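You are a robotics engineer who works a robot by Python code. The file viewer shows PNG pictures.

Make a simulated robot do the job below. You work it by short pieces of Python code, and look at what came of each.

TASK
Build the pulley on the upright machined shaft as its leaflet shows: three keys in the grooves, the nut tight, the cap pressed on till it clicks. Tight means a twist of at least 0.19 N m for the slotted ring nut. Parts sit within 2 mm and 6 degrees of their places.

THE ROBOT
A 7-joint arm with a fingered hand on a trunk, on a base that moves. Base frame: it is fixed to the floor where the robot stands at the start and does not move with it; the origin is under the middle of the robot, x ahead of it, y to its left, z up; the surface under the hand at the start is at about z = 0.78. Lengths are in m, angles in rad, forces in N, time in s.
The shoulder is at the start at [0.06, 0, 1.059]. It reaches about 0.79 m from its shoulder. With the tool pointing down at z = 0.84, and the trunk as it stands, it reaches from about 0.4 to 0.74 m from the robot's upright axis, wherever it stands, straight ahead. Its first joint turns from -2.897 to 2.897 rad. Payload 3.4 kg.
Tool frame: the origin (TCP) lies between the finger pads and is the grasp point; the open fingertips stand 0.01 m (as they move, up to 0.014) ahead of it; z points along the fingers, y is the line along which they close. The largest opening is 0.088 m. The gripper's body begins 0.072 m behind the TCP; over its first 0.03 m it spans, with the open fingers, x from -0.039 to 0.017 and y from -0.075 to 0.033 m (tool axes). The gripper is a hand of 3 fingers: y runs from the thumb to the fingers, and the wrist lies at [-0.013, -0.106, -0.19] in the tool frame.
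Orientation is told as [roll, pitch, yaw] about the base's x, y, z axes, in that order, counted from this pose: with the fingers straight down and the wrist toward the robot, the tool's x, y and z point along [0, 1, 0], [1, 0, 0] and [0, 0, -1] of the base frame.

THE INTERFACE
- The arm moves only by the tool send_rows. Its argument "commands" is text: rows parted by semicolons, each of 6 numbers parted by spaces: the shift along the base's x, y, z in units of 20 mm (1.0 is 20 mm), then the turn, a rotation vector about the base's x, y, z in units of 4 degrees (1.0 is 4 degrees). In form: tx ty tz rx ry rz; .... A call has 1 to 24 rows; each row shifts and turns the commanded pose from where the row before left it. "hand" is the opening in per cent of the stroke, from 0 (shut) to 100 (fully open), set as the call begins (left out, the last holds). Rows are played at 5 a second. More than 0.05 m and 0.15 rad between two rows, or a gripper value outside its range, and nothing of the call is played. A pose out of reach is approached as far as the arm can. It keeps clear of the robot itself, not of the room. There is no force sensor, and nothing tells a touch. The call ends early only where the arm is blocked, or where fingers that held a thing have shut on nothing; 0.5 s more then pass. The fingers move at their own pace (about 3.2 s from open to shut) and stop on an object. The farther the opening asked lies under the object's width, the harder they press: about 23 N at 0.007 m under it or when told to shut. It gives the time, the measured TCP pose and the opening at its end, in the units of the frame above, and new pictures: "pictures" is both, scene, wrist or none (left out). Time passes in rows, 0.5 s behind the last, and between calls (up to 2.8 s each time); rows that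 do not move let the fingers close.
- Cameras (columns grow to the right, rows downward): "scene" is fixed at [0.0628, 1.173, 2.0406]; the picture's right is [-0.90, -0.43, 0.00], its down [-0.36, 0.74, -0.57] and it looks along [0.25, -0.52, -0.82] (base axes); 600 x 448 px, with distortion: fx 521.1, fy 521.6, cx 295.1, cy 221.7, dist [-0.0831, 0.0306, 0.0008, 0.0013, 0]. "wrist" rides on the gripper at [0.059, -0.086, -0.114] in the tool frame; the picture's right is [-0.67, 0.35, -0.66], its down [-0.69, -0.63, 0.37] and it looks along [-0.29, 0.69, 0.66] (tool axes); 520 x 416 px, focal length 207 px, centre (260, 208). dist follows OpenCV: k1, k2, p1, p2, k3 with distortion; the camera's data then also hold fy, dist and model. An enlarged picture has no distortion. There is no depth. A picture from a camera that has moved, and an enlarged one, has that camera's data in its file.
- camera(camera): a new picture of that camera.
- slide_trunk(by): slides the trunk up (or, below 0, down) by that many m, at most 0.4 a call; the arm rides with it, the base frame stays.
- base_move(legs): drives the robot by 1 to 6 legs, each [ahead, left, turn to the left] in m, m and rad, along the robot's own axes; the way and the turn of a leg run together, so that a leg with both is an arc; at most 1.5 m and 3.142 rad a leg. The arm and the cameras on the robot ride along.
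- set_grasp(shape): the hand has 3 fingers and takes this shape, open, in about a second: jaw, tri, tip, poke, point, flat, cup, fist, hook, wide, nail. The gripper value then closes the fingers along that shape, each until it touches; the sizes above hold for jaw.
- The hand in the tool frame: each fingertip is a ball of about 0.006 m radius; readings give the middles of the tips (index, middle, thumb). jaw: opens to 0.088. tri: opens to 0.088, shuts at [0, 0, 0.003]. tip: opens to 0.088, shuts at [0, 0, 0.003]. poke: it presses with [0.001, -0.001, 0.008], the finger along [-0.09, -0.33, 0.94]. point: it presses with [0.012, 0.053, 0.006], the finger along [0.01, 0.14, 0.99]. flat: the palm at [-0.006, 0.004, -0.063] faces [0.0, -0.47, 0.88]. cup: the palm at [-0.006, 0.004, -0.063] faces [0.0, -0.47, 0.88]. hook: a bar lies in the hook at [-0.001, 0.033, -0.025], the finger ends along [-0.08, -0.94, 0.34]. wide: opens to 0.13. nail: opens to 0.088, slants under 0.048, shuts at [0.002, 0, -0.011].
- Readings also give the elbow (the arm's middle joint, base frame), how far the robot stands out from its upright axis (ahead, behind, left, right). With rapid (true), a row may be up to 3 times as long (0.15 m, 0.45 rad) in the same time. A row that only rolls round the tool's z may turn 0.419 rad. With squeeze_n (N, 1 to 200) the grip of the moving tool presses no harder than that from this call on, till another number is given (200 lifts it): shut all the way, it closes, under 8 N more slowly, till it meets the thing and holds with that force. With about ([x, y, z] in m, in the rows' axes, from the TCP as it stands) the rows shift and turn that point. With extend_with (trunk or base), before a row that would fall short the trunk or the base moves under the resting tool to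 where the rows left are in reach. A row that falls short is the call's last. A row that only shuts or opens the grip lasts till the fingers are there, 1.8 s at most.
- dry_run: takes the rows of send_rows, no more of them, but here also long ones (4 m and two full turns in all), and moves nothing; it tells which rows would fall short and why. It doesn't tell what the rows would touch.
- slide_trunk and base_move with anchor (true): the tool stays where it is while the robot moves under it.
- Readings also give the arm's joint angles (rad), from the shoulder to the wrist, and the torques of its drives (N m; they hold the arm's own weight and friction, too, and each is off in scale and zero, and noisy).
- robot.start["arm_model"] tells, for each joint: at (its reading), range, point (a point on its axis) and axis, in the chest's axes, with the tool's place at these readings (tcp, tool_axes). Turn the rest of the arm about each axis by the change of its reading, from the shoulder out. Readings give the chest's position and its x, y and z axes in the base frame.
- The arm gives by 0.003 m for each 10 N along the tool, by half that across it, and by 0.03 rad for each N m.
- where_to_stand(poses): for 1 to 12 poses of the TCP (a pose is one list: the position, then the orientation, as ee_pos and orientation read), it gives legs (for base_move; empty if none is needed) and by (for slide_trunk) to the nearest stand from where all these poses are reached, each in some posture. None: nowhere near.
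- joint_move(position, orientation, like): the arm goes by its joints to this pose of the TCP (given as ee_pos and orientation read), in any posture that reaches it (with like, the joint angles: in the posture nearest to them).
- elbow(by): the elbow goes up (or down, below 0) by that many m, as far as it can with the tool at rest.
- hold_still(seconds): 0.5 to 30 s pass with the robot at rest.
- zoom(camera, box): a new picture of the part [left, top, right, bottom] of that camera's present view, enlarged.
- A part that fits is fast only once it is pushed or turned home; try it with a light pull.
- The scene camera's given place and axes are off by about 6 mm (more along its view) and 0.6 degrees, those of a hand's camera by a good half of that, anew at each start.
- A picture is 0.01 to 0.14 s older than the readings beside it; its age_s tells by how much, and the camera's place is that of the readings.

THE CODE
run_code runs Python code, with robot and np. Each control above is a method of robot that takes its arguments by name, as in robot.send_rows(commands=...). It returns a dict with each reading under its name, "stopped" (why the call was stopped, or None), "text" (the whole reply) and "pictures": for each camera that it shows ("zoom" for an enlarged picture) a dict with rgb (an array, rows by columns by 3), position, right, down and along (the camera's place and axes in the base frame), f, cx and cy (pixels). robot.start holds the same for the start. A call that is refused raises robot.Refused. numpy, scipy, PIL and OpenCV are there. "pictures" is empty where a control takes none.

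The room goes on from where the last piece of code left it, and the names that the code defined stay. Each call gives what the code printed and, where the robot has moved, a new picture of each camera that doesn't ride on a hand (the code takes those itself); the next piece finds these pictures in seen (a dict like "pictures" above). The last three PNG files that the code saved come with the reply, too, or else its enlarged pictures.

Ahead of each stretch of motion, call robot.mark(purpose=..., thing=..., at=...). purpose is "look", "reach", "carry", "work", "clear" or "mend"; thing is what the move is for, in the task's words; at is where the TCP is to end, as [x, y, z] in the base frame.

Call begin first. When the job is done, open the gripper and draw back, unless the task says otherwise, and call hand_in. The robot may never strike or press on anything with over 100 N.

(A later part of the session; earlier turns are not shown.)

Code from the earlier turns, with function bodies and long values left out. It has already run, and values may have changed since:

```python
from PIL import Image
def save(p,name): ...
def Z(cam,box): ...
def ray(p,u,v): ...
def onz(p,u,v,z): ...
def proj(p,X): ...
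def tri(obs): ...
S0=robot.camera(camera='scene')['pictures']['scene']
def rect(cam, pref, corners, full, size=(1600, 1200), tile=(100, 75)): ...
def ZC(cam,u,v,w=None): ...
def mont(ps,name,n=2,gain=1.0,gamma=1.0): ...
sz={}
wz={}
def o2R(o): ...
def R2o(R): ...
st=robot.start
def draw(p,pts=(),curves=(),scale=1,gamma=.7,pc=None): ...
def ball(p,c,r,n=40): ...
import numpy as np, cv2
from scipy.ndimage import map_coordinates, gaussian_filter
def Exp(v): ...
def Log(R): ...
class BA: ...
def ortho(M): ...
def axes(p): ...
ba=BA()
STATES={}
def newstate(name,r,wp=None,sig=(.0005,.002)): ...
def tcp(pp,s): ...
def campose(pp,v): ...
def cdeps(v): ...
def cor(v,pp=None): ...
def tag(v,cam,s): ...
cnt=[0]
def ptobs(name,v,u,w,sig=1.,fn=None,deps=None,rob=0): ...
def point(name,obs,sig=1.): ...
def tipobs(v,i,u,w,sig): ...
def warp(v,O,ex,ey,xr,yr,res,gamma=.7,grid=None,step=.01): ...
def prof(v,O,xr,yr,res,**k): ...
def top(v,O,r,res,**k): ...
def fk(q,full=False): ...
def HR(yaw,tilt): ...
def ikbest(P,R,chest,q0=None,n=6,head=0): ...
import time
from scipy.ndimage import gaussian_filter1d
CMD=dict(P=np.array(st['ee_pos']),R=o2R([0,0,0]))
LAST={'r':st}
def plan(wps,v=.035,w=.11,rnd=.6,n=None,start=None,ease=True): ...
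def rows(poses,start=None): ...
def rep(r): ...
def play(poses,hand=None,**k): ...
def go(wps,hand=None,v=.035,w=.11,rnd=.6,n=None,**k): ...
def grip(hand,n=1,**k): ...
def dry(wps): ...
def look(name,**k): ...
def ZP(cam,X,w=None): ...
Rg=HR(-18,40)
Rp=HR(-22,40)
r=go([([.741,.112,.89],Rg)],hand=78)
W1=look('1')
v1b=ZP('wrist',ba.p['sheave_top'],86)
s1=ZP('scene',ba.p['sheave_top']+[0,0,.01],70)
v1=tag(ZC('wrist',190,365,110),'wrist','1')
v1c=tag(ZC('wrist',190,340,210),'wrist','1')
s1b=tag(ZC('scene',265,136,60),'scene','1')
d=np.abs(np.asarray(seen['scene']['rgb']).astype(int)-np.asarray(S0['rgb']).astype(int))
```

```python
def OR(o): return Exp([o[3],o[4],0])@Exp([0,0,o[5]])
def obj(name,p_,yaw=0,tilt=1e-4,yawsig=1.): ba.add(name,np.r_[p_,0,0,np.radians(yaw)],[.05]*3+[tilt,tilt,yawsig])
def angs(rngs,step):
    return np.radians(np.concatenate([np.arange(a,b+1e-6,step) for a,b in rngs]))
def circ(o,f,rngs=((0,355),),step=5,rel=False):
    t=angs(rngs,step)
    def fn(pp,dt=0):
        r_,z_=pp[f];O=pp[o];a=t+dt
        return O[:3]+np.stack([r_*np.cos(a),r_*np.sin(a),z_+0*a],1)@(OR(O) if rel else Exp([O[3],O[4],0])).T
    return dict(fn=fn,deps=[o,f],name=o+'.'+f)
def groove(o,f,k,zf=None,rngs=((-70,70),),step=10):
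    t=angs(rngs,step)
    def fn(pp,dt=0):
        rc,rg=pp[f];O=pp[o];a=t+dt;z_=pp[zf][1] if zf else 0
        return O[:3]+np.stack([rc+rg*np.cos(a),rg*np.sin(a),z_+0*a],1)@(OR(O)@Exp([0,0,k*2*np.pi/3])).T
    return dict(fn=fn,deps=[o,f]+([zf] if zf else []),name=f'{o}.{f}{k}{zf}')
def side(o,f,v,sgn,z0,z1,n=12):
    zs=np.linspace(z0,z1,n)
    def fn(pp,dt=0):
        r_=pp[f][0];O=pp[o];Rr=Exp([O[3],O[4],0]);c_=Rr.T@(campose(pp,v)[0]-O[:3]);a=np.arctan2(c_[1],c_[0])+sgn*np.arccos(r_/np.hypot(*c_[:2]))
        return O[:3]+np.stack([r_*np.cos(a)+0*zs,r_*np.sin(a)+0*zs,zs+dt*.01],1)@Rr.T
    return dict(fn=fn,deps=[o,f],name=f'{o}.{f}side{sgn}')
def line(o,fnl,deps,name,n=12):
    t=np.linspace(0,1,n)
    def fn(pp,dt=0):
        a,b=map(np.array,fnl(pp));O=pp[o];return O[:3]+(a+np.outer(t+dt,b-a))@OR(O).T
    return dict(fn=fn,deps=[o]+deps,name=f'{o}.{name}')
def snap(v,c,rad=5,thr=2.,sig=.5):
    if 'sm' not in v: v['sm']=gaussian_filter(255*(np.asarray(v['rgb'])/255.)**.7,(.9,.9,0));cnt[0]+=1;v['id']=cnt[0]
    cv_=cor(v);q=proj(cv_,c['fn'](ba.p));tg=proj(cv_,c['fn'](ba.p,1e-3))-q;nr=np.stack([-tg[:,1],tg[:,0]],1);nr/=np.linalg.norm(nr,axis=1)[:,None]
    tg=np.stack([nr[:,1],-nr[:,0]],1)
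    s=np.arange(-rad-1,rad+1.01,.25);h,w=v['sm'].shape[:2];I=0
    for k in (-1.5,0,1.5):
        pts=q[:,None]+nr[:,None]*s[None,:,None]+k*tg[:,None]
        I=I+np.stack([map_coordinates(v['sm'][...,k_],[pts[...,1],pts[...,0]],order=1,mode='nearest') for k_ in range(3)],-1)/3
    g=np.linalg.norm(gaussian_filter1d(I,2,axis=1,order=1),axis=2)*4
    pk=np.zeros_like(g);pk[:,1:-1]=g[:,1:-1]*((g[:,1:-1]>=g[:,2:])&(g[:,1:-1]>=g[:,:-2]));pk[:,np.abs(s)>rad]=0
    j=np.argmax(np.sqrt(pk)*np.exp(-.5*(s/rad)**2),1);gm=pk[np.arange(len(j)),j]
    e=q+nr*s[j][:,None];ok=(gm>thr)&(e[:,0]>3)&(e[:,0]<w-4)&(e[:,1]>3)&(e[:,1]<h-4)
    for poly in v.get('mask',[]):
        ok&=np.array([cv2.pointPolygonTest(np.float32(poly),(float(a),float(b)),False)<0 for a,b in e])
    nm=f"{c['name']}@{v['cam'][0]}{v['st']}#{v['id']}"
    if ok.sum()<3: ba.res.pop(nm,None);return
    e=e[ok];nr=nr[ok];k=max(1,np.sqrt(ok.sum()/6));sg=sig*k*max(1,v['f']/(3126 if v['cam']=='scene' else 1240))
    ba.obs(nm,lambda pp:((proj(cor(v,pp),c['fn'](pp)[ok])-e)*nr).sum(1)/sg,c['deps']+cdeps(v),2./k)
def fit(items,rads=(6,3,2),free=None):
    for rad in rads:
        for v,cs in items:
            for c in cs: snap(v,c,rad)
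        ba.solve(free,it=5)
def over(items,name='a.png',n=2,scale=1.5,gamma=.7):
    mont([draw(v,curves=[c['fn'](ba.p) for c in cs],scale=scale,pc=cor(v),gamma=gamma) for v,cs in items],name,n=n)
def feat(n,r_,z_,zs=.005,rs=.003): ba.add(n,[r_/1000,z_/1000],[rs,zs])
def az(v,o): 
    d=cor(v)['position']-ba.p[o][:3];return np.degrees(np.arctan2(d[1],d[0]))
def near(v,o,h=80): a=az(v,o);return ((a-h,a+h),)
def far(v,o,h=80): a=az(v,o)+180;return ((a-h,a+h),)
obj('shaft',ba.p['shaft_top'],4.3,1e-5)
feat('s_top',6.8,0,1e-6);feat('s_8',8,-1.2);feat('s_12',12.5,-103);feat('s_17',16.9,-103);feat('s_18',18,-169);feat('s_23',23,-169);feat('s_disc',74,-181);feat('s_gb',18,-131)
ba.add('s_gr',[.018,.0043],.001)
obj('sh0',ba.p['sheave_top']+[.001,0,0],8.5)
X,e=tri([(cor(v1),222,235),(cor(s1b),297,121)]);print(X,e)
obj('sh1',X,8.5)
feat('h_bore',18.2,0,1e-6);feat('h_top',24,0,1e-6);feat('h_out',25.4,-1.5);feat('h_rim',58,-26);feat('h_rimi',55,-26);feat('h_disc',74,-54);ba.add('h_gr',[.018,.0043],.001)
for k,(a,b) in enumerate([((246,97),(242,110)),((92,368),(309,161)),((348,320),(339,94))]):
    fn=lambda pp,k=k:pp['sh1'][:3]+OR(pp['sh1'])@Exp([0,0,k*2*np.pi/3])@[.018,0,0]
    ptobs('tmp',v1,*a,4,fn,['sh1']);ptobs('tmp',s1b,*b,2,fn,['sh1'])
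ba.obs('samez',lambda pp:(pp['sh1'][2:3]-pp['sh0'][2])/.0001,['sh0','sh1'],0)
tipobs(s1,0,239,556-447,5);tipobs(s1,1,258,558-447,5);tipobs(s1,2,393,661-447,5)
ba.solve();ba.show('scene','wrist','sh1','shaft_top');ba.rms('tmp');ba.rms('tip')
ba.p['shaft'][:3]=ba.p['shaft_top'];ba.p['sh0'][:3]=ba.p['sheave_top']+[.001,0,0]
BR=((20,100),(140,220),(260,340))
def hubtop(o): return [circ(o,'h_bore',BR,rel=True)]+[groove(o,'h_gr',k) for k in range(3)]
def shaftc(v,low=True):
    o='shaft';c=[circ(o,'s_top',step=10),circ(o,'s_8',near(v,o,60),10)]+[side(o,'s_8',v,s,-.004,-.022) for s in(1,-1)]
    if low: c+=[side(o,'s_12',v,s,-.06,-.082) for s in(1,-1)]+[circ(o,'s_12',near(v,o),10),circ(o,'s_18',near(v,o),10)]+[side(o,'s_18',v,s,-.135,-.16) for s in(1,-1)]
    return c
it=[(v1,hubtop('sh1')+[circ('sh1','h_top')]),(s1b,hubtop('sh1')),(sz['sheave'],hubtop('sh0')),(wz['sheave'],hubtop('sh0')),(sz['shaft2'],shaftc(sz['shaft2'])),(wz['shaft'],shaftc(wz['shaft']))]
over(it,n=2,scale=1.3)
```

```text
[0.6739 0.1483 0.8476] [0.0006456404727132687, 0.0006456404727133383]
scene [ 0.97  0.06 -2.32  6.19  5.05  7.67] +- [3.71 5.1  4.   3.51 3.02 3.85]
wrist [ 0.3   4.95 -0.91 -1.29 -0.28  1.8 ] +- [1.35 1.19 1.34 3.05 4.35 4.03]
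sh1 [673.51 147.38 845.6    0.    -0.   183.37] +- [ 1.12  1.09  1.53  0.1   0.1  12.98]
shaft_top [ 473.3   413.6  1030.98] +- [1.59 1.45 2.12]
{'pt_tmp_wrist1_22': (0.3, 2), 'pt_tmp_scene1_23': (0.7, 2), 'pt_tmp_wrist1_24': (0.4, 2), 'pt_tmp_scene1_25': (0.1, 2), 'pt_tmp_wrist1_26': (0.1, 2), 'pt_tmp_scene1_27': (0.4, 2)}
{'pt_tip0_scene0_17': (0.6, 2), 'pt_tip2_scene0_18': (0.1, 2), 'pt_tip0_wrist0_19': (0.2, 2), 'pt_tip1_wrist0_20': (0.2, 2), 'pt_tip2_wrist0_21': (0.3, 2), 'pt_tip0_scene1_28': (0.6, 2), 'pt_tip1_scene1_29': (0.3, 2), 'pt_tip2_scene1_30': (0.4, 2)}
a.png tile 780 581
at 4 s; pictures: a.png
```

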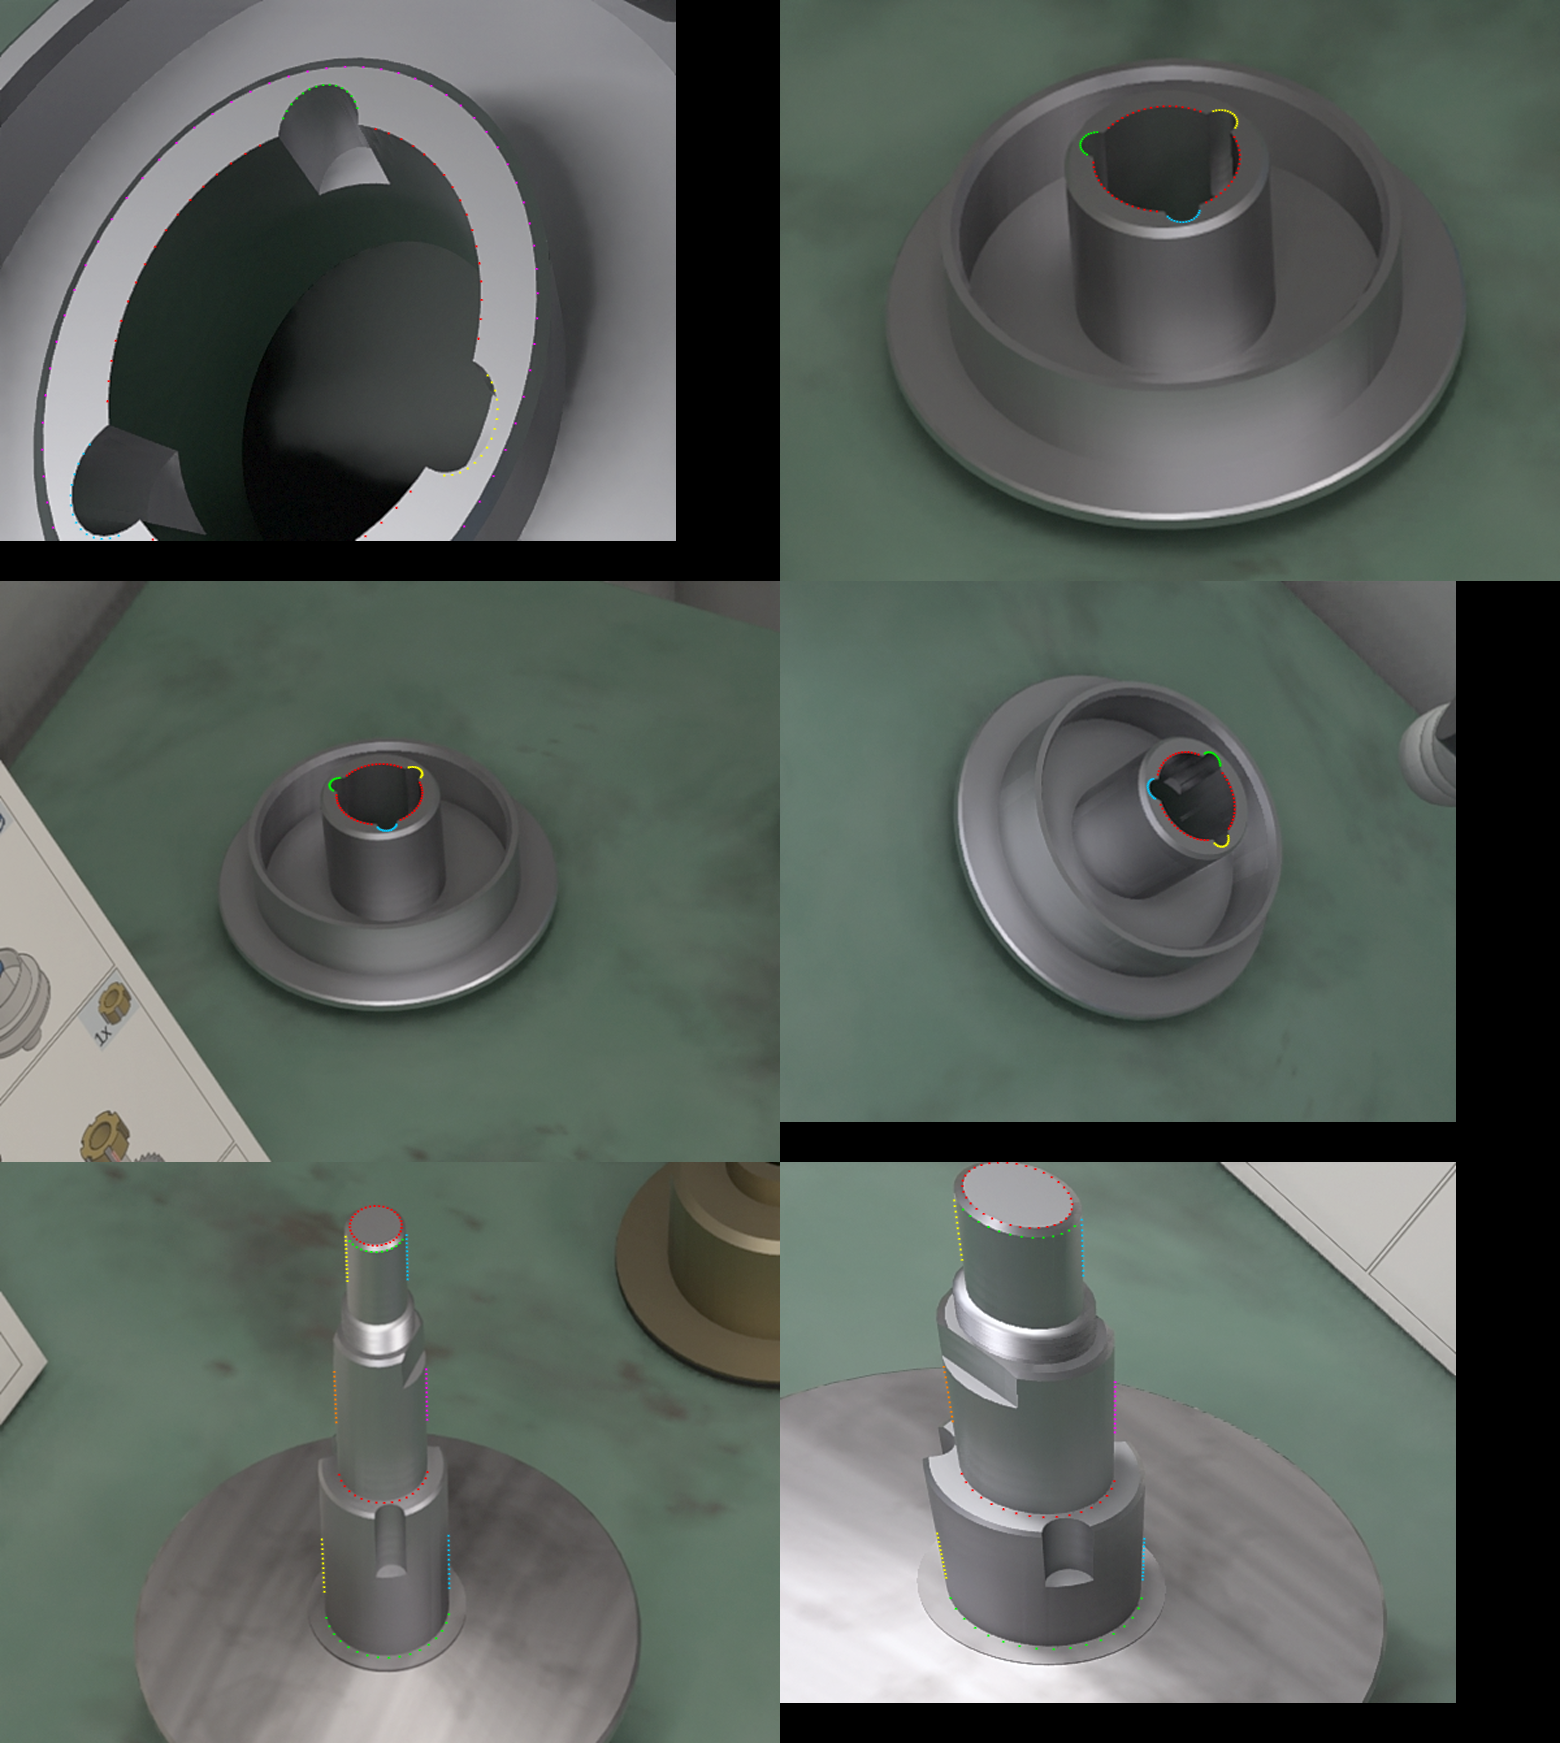

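```python
ba.drop('tmp')
GI=((110,250),)
it=[(v1,hubtop('sh1')[:3]+[circ('sh1','h_top')]),(s1b,hubtop('sh1')+[circ('sh1','h_top',near(s1b,'sh1',50))]),(sz['sheave'],hubtop('sh0')),(wz['sheave'],hubtop('sh0')),
(sz['shaft2'],shaftc(sz['shaft2'])+[groove('shaft','s_gr',1,'s_12',GI),groove('shaft','s_gr',1,'s_gb',GI)]),(wz['shaft'],shaftc(wz['shaft'])+[groove('shaft','s_gr',2,'s_12',GI),groove('shaft','s_gr',2,'s_gb',GI)])]
fit(it,(5,3))
it[1][1].extend([circ('sh1','h_disc',((20,50),(190,220)))]+[side('sh1','h_out',s1b,s,-.01,-.04) for s in (1,-1)])
it[4][1].append(circ('shaft','s_disc',((210,280),(320,390))));it[5][1].append(circ('shaft','s_disc',((-60,20),(70,100))))
it.append((v1c,[circ('sh1','h_rim',((0,100),)),circ('sh1','h_rimi',((0,100),)),circ('sh1','h_disc',((-100,-40),))]))
fit(it,(5,3,2))
ba.show(*[n for n in ba.p if not n.startswith('lf')]);ba.rms('@')
print(np.degrees([ba.p[k][5] for k in('shaft','sh0','sh1')]))
over([it[0],it[1],it[6],it[5]],scale=1.3)
```

```text
scene [-1.45  1.42 -6.9   3.39  3.12  8.59] +- [2.51 3.6  2.1  0.74 0.56 2.64]
wrist [ 1.16  4.45 -0.99 -2.71 -2.64  1.24] +- [0.93 0.96 0.91 1.8  1.79 2.45]
st_0 [-0.25  0.16 -0.12  1.16 -0.16  0.18] +- [0.46 0.47 0.46 1.71 1.7  1.8 ]
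shaft_top [ 472.77  414.07 1031.38] +- [1.18 1.06 1.44]
sheave_top [742.68 121.29 846.72] +- [1.73 1.38 2.12]
cover_top [450.04 182.61 844.47] +- [1.11 1.13 2.19]
gear_top [450.49  50.25 796.11] +- [1.25 1.76 2.87]
st_1 [ 0.26 -0.17  0.14 -1.35  0.61 -0.2 ] +- [0.46 0.47 0.46 1.75 1.72 1.91]
shaft [ 472.92  414.11 1031.43    0.      0.     62.31] +- [1.12 0.98 1.26 0.01 0.01 4.07]
s_top [ 6.77 -0.  ] +- [0.05 0.  ]
s_8 [ 7.92 -1.34] +- [0.03 0.13]
s_12 [  12.4  -101.75] +- [0.04 0.29]
s_17 [  16.9 -103. ] +- [3. 5.]
s_18 [  17.92 -167.03] +- [0.06 0.43]
s_23 [  23. -169.] +- [3. 5.]
s_disc [  72.48 -177.68] +- [0.22 0.51]
s_gb [  18.   -129.55] +- [3.   0.38]
s_gr [17.93  4.27] +- [0.18 0.11]
sh0 [743.91 120.94 846.65  -0.     0.   154.38] +- [1.05 0.85 1.13 0.1  0.1  5.22]
sh1 [673.62 147.38 846.66   0.    -0.   185.47] +- [0.99 0.82 1.13 0.1  0.1  3.42]
h_bore [18.06  0.  ] +- [0.05 0.  ]
h_top [23.82  0.  ] +- [0.07 0.  ]
h_out [25.34 -1.5 ] +- [0.09 5.  ]
h_rim [ 55.72 -24.23] +- [1.   2.16]
h_rimi [ 55.27 -23.29] +- [0.98 2.12]
h_disc [ 73.58 -54.57] +- [0.18 0.56]
h_gr [17.9   4.23] +- [0.09 0.06]
{'sh1.h_bore@w1#31': (0.1, 38), 'sh1.h_gr0None@w1#31': (0.2, 15), 'sh1.h_gr1None@w1#31': (0.1, 15), 'sh1.h_top@w1#31': (0.1, 52), 'sh1.h_bore@s1#32': (0.2, 50), 'sh1.h_gr0None@s1#32': (0.1, 15), 'sh1.h_gr1None@s1#32': (0.1, 15), 'sh1.h_gr2None@s1#32': (0.1, 15), 'sh1.h_top@s1#32': (0.1, 20), 'sh0.h_bore@s0#33': (0.1, 51), 'sh0.h_gr0None@s0#33': (0.2, 15), 'sh0.h_gr1None@s0#33': (1.4, 15), 'sh0.h_gr2None@s0#33': (0.2, 15), 'sh0.h_bore@w0#34': (0.1, 51), 'sh0.h_gr0None@w0#34': (0.3, 15), 'sh0.h_gr1None@w0#34': (0.3, 15), 'sh0.h_gr2None@w0#34': (0.2, 15), 'shaft.s_top@s0#35': (0.2, 31), 'shaft.s_8@s0#35': (0.6, 13), 'shaft.s_8side1@s0#35': (0.5, 12), 'shaft.s_8side-1@s0#35':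 (0.4, 12), 'shaft.s_12side1@s0#35': (0.7, 12), 'shaft.s_12side-1@s0#35': (0.8, 11), 'shaft.s_12@s0#35': (0.1, 17), 'shaft.s_18@s0#35': (0.1, 17), 'shaft.s_18side1@s0#35': (0.2, 10), 'shaft.s_18side-1@s0#35': (0.7, 12), 'shaft.s_gr1s_12@s0#35': (0.1, 15), 'shaft.s_gr1s_gb@s0#35': (0.1, 15), 'shaft.s_top@w0#36': (0.4, 30), 'shaft.s_8@w0#36': (0.5, 13), 'shaft.s_8side1@w0#36': (0.4, 12), 'shaft.s_8side-1@w0#36': (0.5, 12), 'shaft.s_12side1@w0#36': (0.1, 12), 'shaft.s_12side-1@w0#36': (0.8, 12), 'shaft.s_12@w0#36': (0.1, 17), 'shaft.s_18@w0#36': (0.1, 17), 'shaft.s_18side1@w0#36': (0.2, 12), 'shaft.s_18side-1@w0#36': (0.2, 12), 'shaft.s_gr2s_12@w0#36': (0.1, 15), 'shaft.s_gr2s_gb@w0#36': (0.1, 15), 'sh1.h_disc@s1#32': (0.4, 14), 'sh1.h_outside1@s1#32': (0.1, 12), 'sh1.h_outside-1@s1#32': (0.3, 12), 'shaft.s_disc@s0#35': (0.6, 29), 'shaft.s_disc@w0#36': (0.5, 21), 'sh1.h_rim@w1#37': (0.2, 21), 'sh1.h_rimi@w1#37': (0.1, 21), 'sh1.h_disc@w1#37': (1.3, 13)}
[ 3.57    8.8455 10.6265]
a.png tile 780 581
at 4 s; pictures: a.png
```

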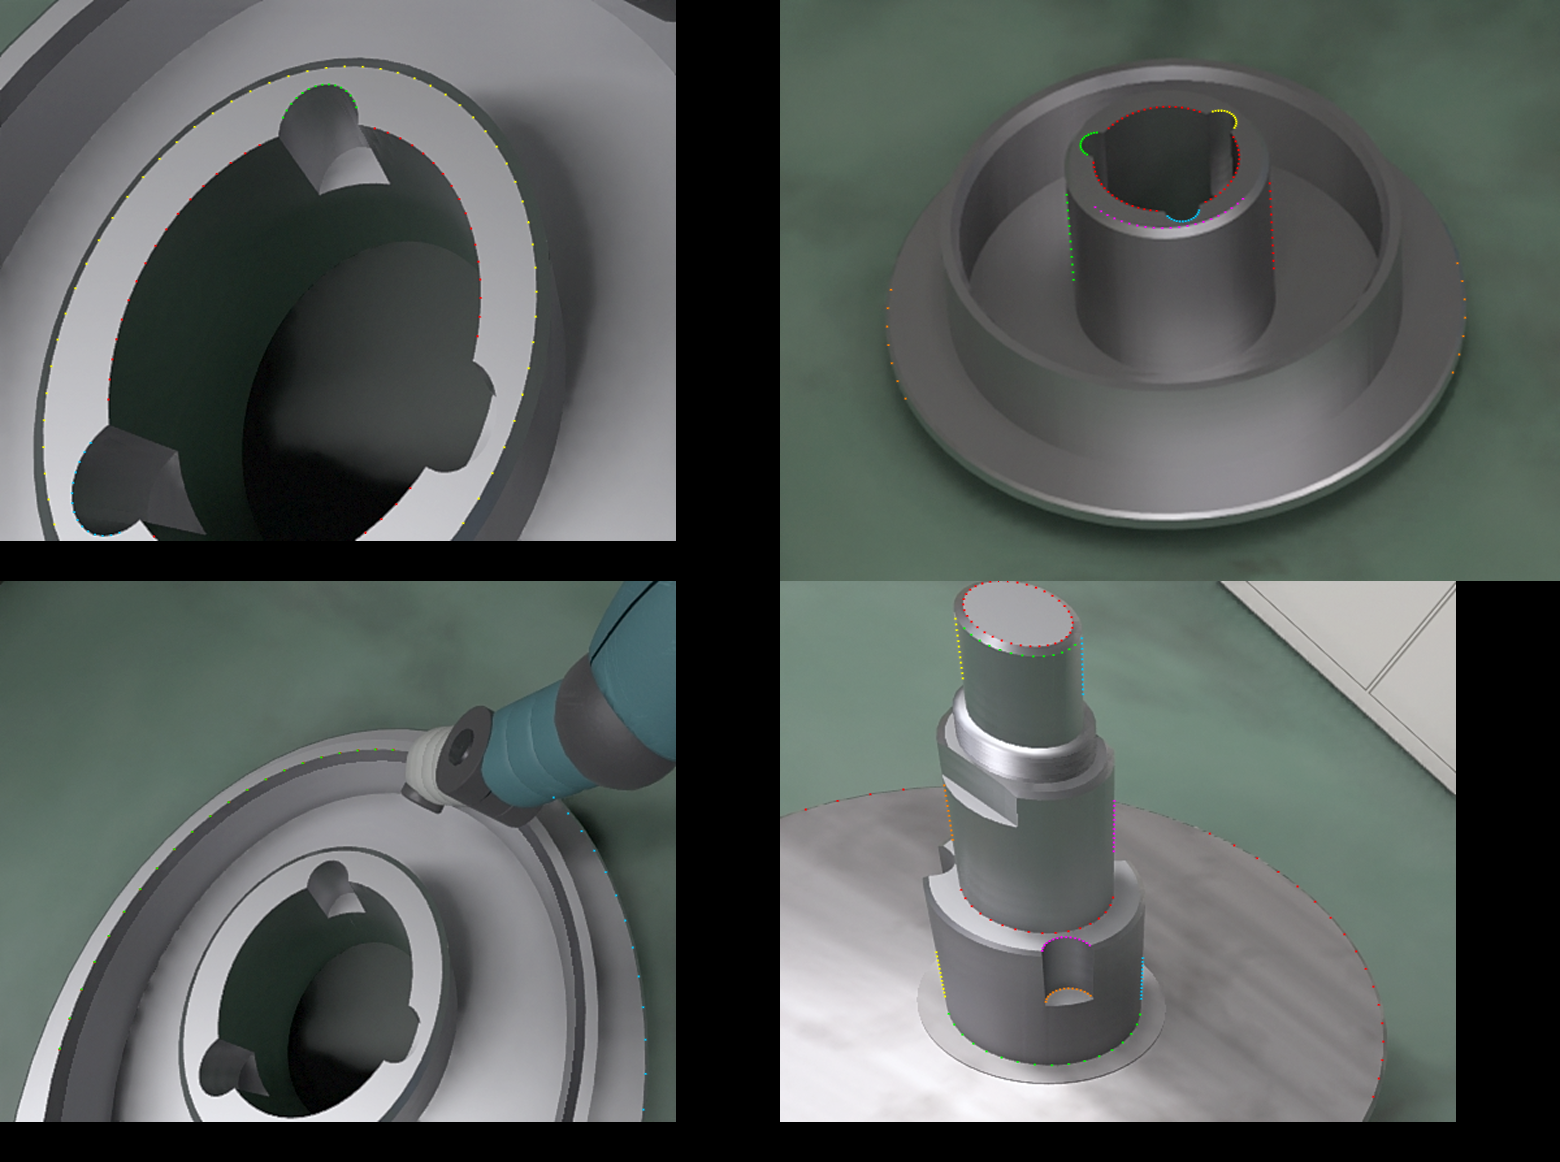

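```python
ba.drop('#37')
def U(yaw): a=np.radians(yaw);return np.array([-np.sin(a),np.cos(a),0])
ez=np.array([0,0,1.])
Rg=HR(-15,40);G=ba.p['sh1'][:3]-.0105*ez-.00075*U(-15)+[.0007,0,0]
robot.mark(purpose='reach',thing='sliding pulley half (sheave)',at=G.tolist())
r=go([(G+.04*ez,Rg),(G,Rg)],v=.02,rnd=.4)
W2=look('2')
v2=ZP('wrist',ba.p['sh1'][:3],110);s2=ZP('scene',ba.p['sh1'][:3],60)
it=[(v2,hubtop('sh1')+[circ('sh1','h_top')]),(s2,hubtop('sh1'))]
over(it)
def fkrep(s):
    r=STATES[s]['r'];a,b=fk(np.array(r['joint angles']));c_=STATES[s].get('cmd',(0,np.eye(3)))
    print(s,'fk-read',np.round((a+[0,0,1.059]-STATES[s]['P'])*1000,1),np.round(Log(b@STATES[s]['R'].T)*1000,1))
for s in '012': fkrep(s)
```

```text
t 6.1 pos [0.6753, 0.1469, 0.8372] ori [ 40.3  -0.1 -15. ] err mm [1.2 0.2 1. ] deg [ 0.3  -0.2   0.05] grip 0.068 stop None
   tips [[0.0047, 0.0398, 0.0038], [-0.0087, 0.0395, 0.0028], [-0.0005, -0.0405, 0.002]] q [0.314, 1.112, 0.614, 1.367, 0.298, -0.047, -0.04] tq [-0.01, -12.78, 3.46, -4.17, -0.07, -0.43, -0.02]
a.png tile 900 670
0 fk-read [ 1.1 -1.  -0.2] [0.8 2.4 2.2]
1 fk-read [0.8 0.2 0.4] [1.4 0.7 2.3]
2 fk-read [-0.6 -1.3  0.5] [1.5 0.3 2.4]
at 6 s; pictures: scene, a.png
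```

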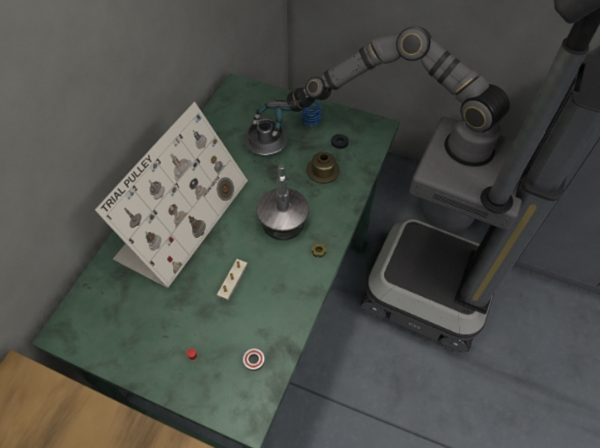

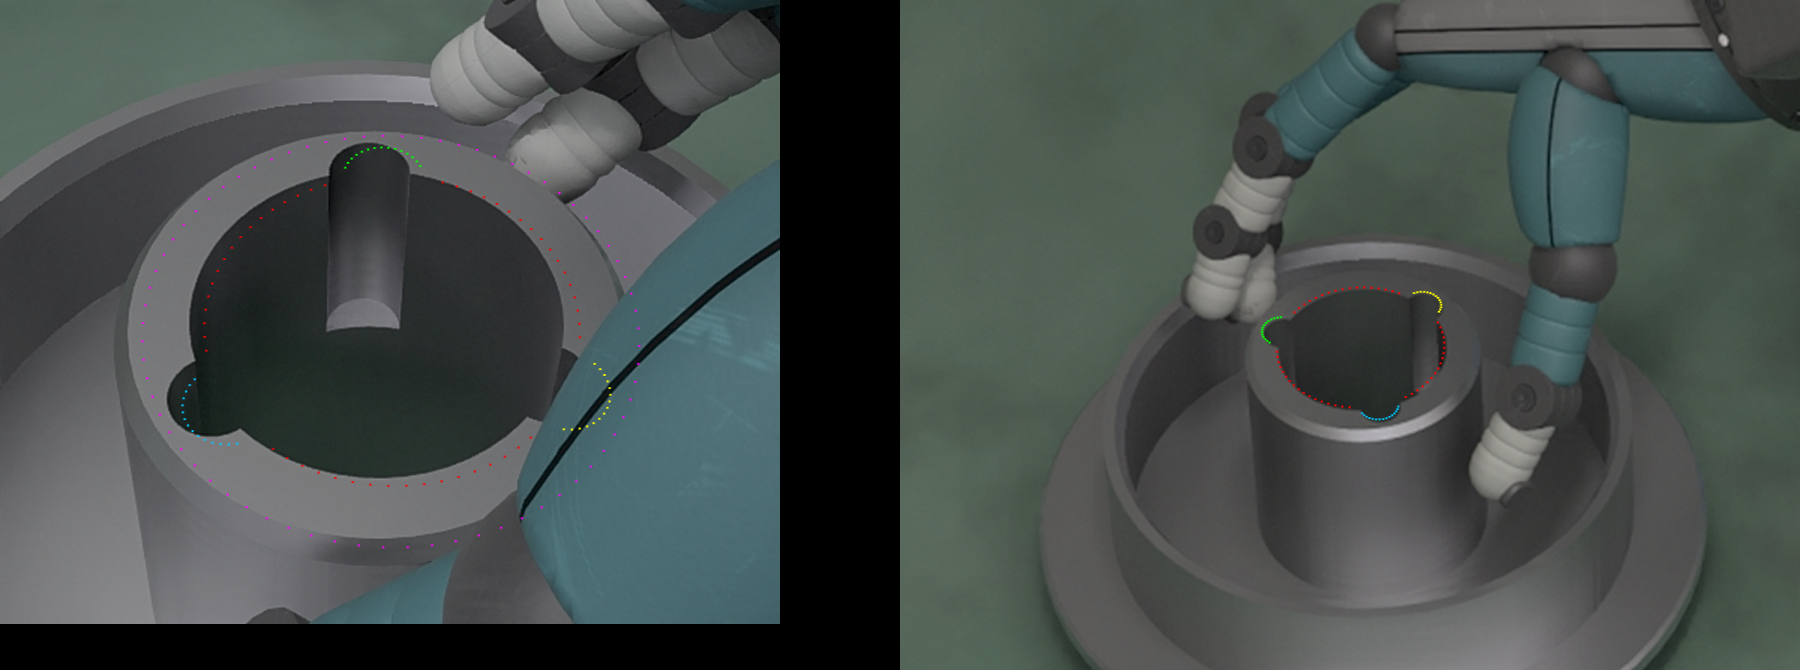

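```python
def prep(v):
    if 'sm' not in v: v['sm']=gaussian_filter(255*(np.asarray(v['rgb'])/255.)**.7,(.9,.9,0));cnt[0]+=1;v['id']=cnt[0]
def coarse(v,cs,rad=20):
    prep(v);cv_=cor(v);q=np.concatenate([proj(cv_,c['fn'](ba.p)) for c in cs]);tg=np.concatenate([proj(cv_,c['fn'](ba.p,1e-3)) for c in cs])-q
    nr=np.stack([-tg[:,1],tg[:,0]],1);nr/=np.linalg.norm(nr,axis=1)[:,None]
    gx=gaussian_filter(v['sm'],(1.2,1.2,0),order=(0,1,0));gy=gaussian_filter(v['sm'],(1.2,1.2,0),order=(1,0,0));h,w=gx.shape[:2];best=(-1,0,0)
    for dx in range(-rad,rad+1):
        for dy in range(-rad,rad+1):
            x=np.round(q[:,0]+dx).astype(int);y=np.round(q[:,1]+dy).astype(int);ok=(x>=0)&(x<w)&(y>=0)&(y<h);x=x[ok];y=y[ok]
            s=np.sqrt(np.linalg.norm(gx[y,x]*nr[ok,:1]+gy[y,x]*nr[ok,1:],axis=1)).sum()
            if s>best[0]: best=(s,dx,dy)
    return best[1:]
def cfit(items,rad=20,rads=(4,3,2),free=None):
    for v,cs in items:
        dx,dy=coarse(v,cs,rad if v['cam']=='wrist' else max(4,rad//2));print('shift',v['cam'],dx,dy)
        v['cx']+=dx;v['cy']+=dy
        for c in cs: snap(v,c,rads[0])
        v['cx']-=dx;v['cy']-=dy
    sv={n:x for n,x in ba.res.items()}
    ids=['#%d'%v['id'] for v,_ in items]
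    for n,(f,d,rb) in sv.items():
        if any(n.endswith(i) for i in ids): ba.res[n]=(f,d,0)
    ba.solve(free,it=3);ba.res.update(sv);ba.solve(free,it=3)
    fit(items,rads,free)
def intool(o,s):
    a,b=tcp(ba.p,s);O=ba.p[o];return b.T@(O[:3]-a),b.T@OR(O)
v2['mask']=[[(520,155),(420,205),(340,325),(280,416),(520,416)]]
it=[(v2,hubtop('sh1')[:3]+[circ('sh1','h_top',((90,200),))]),(s2,hubtop('sh1'))]
tipobs(s2,0,(1212-900)/1.5,294/1.5,4);tipobs(s2,2,(1497-900)/1.5,472/1.5,4)
tipobs(v2,0,474/1.5,80/1.5,6)
t=time.time();cfit(it);print(time.time()-t)
ba.show('scene','wrist','st_0','st_1','st_2','sh1','shaft','h_bore','s_18');ba.rms('tip')
a,b=tcp(ba.p,'2');d=ba.p['sh1'][:3]-a;print('hub-tcp lateral',d@U(-15),'along y',d@b[:,1],'z',d[2])
```

```text
shift wrist -10 -4
shift scene 1 2
1.0827884674072266
scene [-3.15  3.52 -6.11  2.85  2.91  9.49] +- [2.35 3.47 1.99 0.72 0.55 2.57]
wrist [ 0.54  4.03 -0.95 -4.14 -0.47 -0.23] +- [0.81 0.78 0.71 1.77 1.8  2.41]
st_0 [-0.16  0.22 -0.15 -0.31  0.73  0.44] +- [0.43 0.46 0.45 1.72 1.69 1.75]
st_1 [ 0.44  0.5   0.06  0.28 -0.43 -1.27] +- [0.37 0.37 0.37 1.94 1.89 1.67]
st_2 [-0.26 -0.74  0.11 -0.24 -0.41  0.24] +- [0.34 0.35 0.37 1.84 1.79 1.71]
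sh1 [673.79 148.11 846.41   0.    -0.   184.97] +- [0.79 0.64 0.89 0.1  0.1  3.03]
shaft [ 472.92  414.56 1030.76    0.      0.     63.78] +- [0.96 0.84 1.07 0.01 0.01 4.03]
h_bore [18.06 -0.  ] +- [0.05 0.  ]
s_18 [  17.96 -167.2 ] +- [0.05 0.41]
{'pt_tip0_scene0_17': (0.8, 2), 'pt_tip2_scene0_18': (0.3, 2), 'pt_tip0_wrist0_19': (0.3, 2), 'pt_tip1_wrist0_20': (0.3, 2), 'pt_tip2_wrist0_21': (0.4, 2), 'pt_tip0_scene1_28': (0.7, 2), 'pt_tip1_scene1_29': (0.5, 2), 'pt_tip2_scene1_30': (0.3, 2), 'pt_tip0_scene2_38': (0.5, 2), 'pt_tip2_scene2_39': (0.5, 2), 'pt_tip0_wrist2_40': (0.4, 2)}
hub-tcp lateral 0.0015573931591803748 along y -0.001700551240231532 z 0.009098232770768155
at 6 s; pictures: none, as the robot has not moved
```

```python
r=go([(CMD['P']+.0008*U(-15)-.0011*Rg[:,1]-.0006*ez,None)],hand=0,n=4)
def held(name,prev,sprev,s,tilt=.1):
    t_,R_=intool(prev,sprev);a,b=tcp(ba.p,s);Ro=b@R_;zz=Ro[:,2];rv=np.cross(ez,zz);rv*=np.arcsin(min(1,np.linalg.norm(rv)))/max(np.linalg.norm(rv),1e-12);Rz=Exp(rv).T@Ro
    ba.add(name,np.r_[a+b@t_,rv[:2],np.arctan2(Rz[1,0],Rz[0,0])],[.05]*3+[tilt,tilt,1.])
def pose(o): 
    O=ba.p[o];print(o,'pos',np.round(O[:3]*1000,2),'axis lean x,y deg',np.round(np.degrees(OR(O)[:2,2]),2),'yaw',round(np.degrees(O[5]),2),'sd',np.round(ba.sd.get(o,np.zeros(6))*[1000,1000,1000,57,57,57],2))
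look('3');held('sh3','sh1','2','3')
v3=ZP('wrist',ba.p['sh1'][:3],110);s3=ZP('scene',ba.p['sh1'][:3]-.02*ez,60)
ba.p['sh3'][:]=ba.p['sh1']
v3['mask']=v2['mask']
def sheavec(v,o):
    if v['cam']=='wrist': return hubtop(o)[:3]+[circ(o,'h_top',((90,200),))]
    return hubtop(o)+[circ(o,'h_top',near(v,o,50)),circ(o,'h_disc',((20,50),(190,220)))]
it=[(v3,sheavec(v3,'sh3')),(s3,sheavec(s3,'sh3'))]
cfit(it);pose('sh1');pose('sh3');over(it)
```

```text
t 8.0 pos [0.675, 0.1473, 0.8369] ori [ 40.3  -0.2 -15.2] err mm [ 1.7 -0.4  1.3] deg [ 0.28 -0.25 -0.18] grip 0.0401 stop None
   tips [[0.0041, 0.0277, 0.0031], [-0.0092, 0.0267, 0.0027], [0.0001, -0.0295, 0.0033]] q [0.314, 1.112, 0.614, 1.37, 0.298, -0.054, -0.038] tq [-0.28, -12.09, 2.8, -2.74, -0.04, 0.13, -0.09]
shift wrist -4 -1
shift scene 1 1
sh1 pos [673.94 148.27 846.38] axis lean x,y deg [-0. -0.] yaw 10.61 sd [0.77 0.61 0.89 0.01 0.01 0.17]
sh3 pos [673.48 148.45 846.41] axis lean x,y deg [-0.05 -0.02] yaw 10.5 sd [0.78 0.65 0.91 0.2  0.15 0.21]
a.png tile 900 670
at 8 s; pictures: scene, a.png
```

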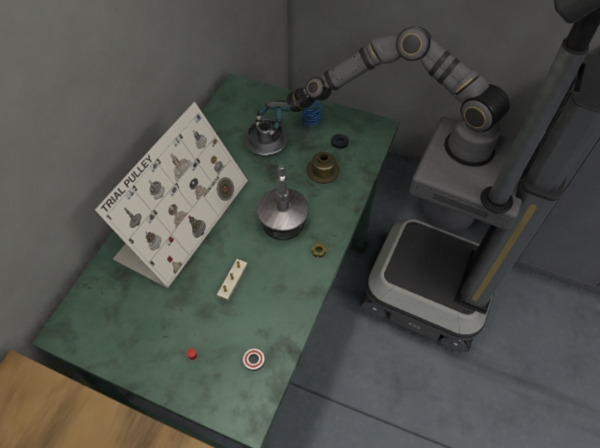

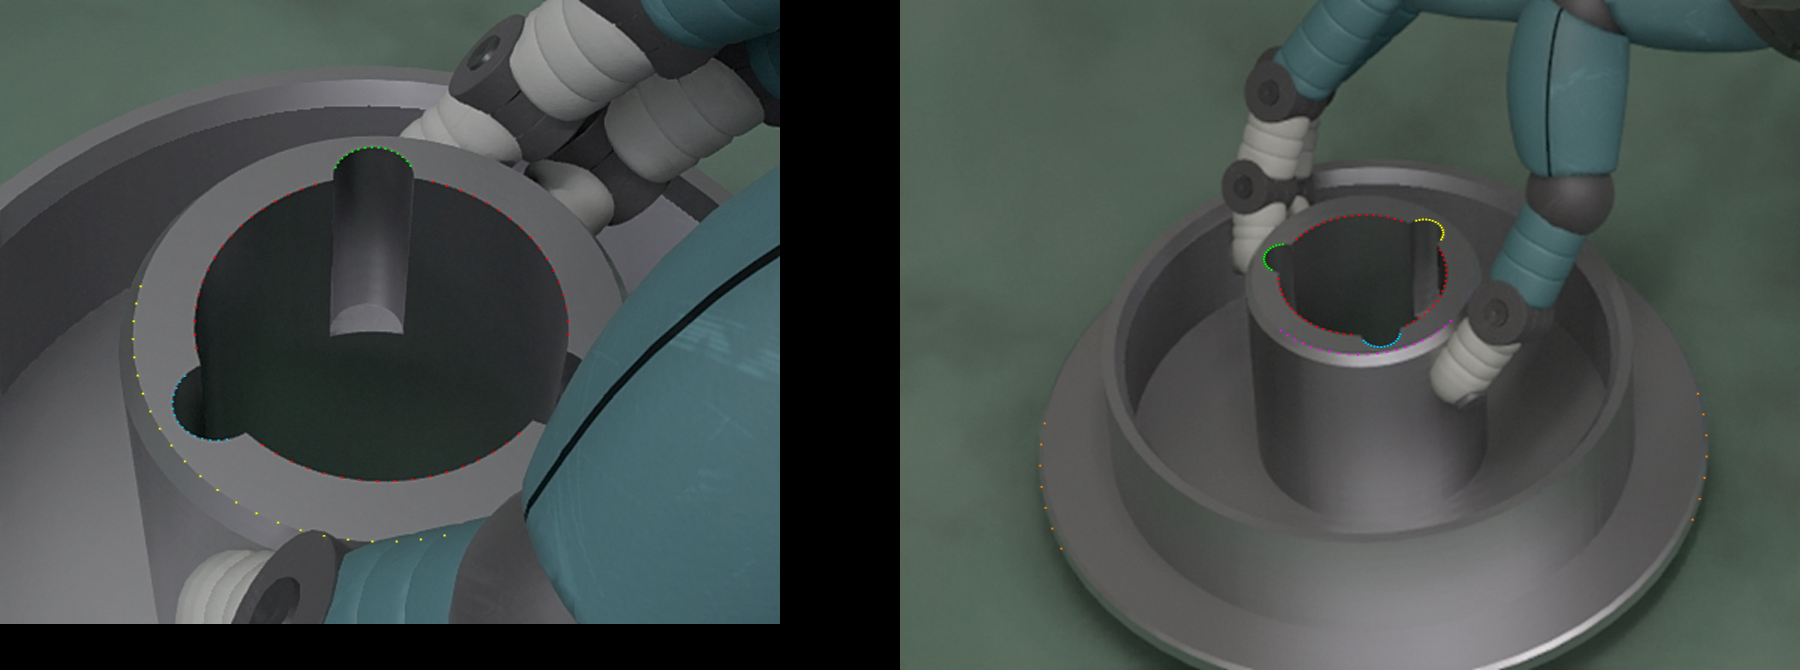

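```python
robot.mark(purpose='carry',thing='sliding pulley half (sheave)',at=[.473,.414,.92])
r=go([(CMD['P']+.04*ez,None)],v=.015)
def seesheave(s,prev,sprev,extra=lambda v:[]):
    look(s);o='sh'+s;held(o,prev,sprev,s)
    v=ZP('wrist',ba.p[o][:3],120);sc=ZP('scene',ba.p[o][:3]-.02*ez,75)
    it=[(v,[circ(o,'h_bore',((20,100),(140,200),(275,340)),rel=True),groove(o,'h_gr',0),groove(o,'h_gr',1),circ(o,'h_top',((90,170),))]),(sc,sheavec(sc,o))]
    cfit(it,30);pose(o);t_,R_=intool(o,s);print('in tool',t_*1000,R_[:,2]);return it
print(intool('sh3','3'))
it=seesheave('4','sh3','3');over(it)
```

```text
t 9.3 pos [0.6744, 0.1473, 0.8731] ori [ 40.3  -0.1 -15.1] err mm [ 1.1 -0.4 -2.5] deg [ 0.31 -0.14 -0.13] grip 0.0159 stop stopped in row 5: the held thing left the tool; the commanded pose is now the measured one
   tips [[0.0046, 0.0074, 0.001], [-0.0084, 0.0078, -0.0006], [0.0016, -0.0001, -0.0034]] q [0.286, 0.998, 0.567, 1.401, 0.344, 0.003, 0.003] tq [0.15, -13.32, 2.75, -4.19, 0.09, -0.3, 0.02]
time: 9.3
ee_pos: [0.6744, 0.1473, 0.8731]
orientation: [0.704, -0.001, -0.264]
grip_width: 0.0159
shape: jaw
fingertips: [[0.0046, 0.0074, 0.001], [-0.0084, 0.0078, -0.0006], [0.0016, -0.0001, -0.0034]]
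joint angles: [0.286, 0.998, 0.567, 1.401, 0.344, 0.003, 0.003]
joint torques: [0.15, -13.32, 2.75, -4.19, 0.09, -0.3, 0.02]
elbow: [0.2915, -0.0506, 1.177]
joints allow a turn about the tool's z of: [1.222, -1.396]
trunk travel left (down, up): [-0.532, 0.058]
robot x, y, heading: [0.0015, -0.0008, 0.005]
stands out: [0.713, 0.245, 0.25, 0.236]
chest position: [-0.0004, 0.0006, 1.0593]
chest axes: [[1.0, 0.0, -0.0001], [0.0, 1.0, -0.0006], [0.0001, 0.0006, 1.0]]
stopped in row 5: the held thing left the tool; the commanded pose is now the measured one
(array([ 0.007 , -0.0014, -0.0064]), array([[ 0.3316,  0.6867,  0.647 ],
       [ 0.8998, -0.4363,  0.002 ],
       [ 0.2837,  0.5815, -0.7625]]))
shift wrist 9 30
shift scene 6 -15
sh4 pos [669.51 145.79 886.59] axis lean x,y deg [ 6.7  -2.24] yaw 11.13 sd [0.78 0.65 0.91 0.27 0.26 0.26]
in tool [  5.2268  -7.0717 -11.0229] [ 0.6387  0.1245 -0.7593]
a.png tile 900 670
at 9 s; pictures: scene, a.png
```

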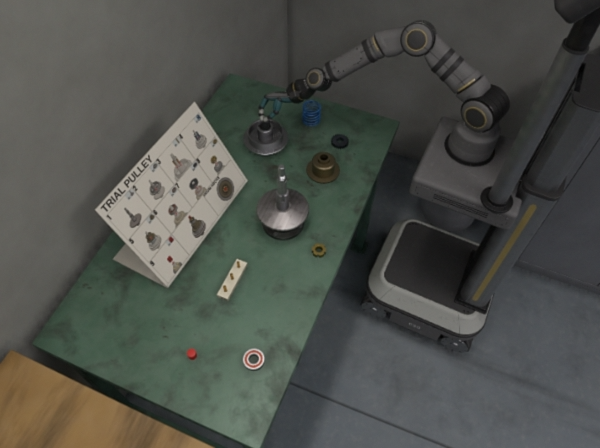

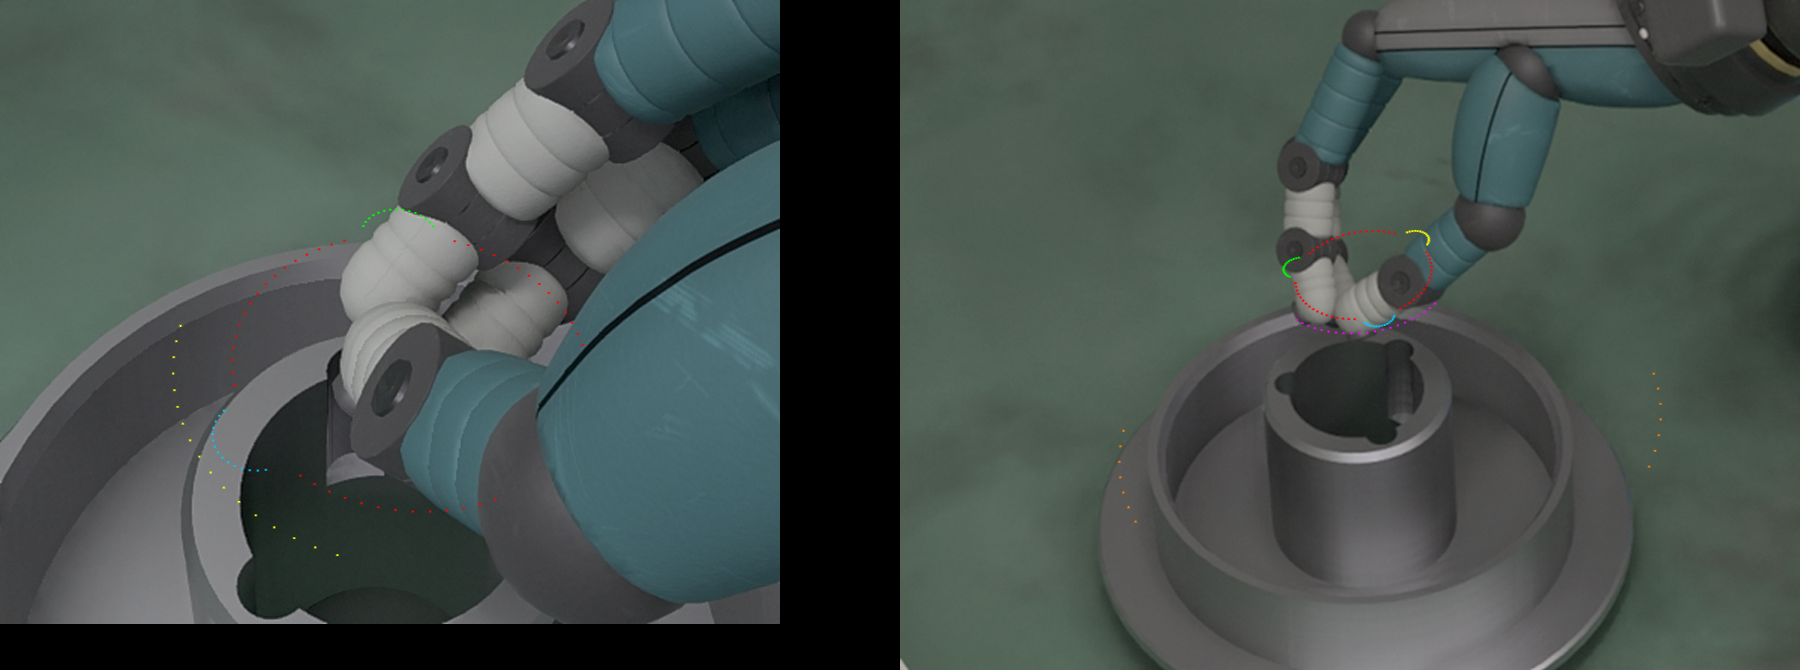

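```python
def forget(o):
    ba.drop(o+'.');ba.p.pop(o,None);ba.pr.pop(o,None)
def resync(r=None):
    r=r or LAST['r'];CMD.update(P=np.array(r['ee_pos']),R=o2R(r['orientation']))
resync();forget('sh4');ba.solve()
obj('sh4',ba.p['sh1'][:3],10.5);o='sh4'
v4,s4=it[0][0],it[1][0]
it4=[(s4,sheavec(s4,o)),(v4,[circ(o,'h_bore',((20,100),),rel=True),groove(o,'h_gr',1),circ(o,'h_top',((30,130),))])]
cfit(it4,30);pose('sh3');pose('sh4')
def tips(s):
    a,b=tcp(ba.p,s);return a+np.array(STATES[s]['r']['fingertips'])@b.T
for t_ in tips('3'): d=t_-ba.p['sh3'][:3];print('r',np.hypot(*d[:2]),'az',np.degrees(np.arctan2(d[1],d[0])),'z',d[2])
mont([draw(v,curves=[ball(cor(v),c,.006) for c in tips(v['st'])],scale=1.6,pc=cor(v)) for v in (v3,s3,v2,s4)],'a.png')
over(it4,'b.png',scale=1)
```

```text
shift scene 2 1
shift wrist 0 3
sh3 pos [673.57 148.37 846.43] axis lean x,y deg [-0.03 -0.05] yaw 10.5 sd [0.77 0.64 0.9  0.19 0.15 0.21]
sh4 pos [673.18 148.17 846.23] axis lean x,y deg [0. 0.] yaw 19.74 sd [0.78 0.65 0.94 0.01 0.01 0.27]
r 0.02931445323601528 az -7.5364946446437715 z -0.009002909301998208
r 0.028783808650192463 az -28.21560674840065 z -0.017312150994538422
r 0.028171984064255685 az 162.4436777881654 z -0.011898043103265477
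a.png tile 960 715
b.png tile 600 447
at 9 s; pictures: a.png, b.png
```

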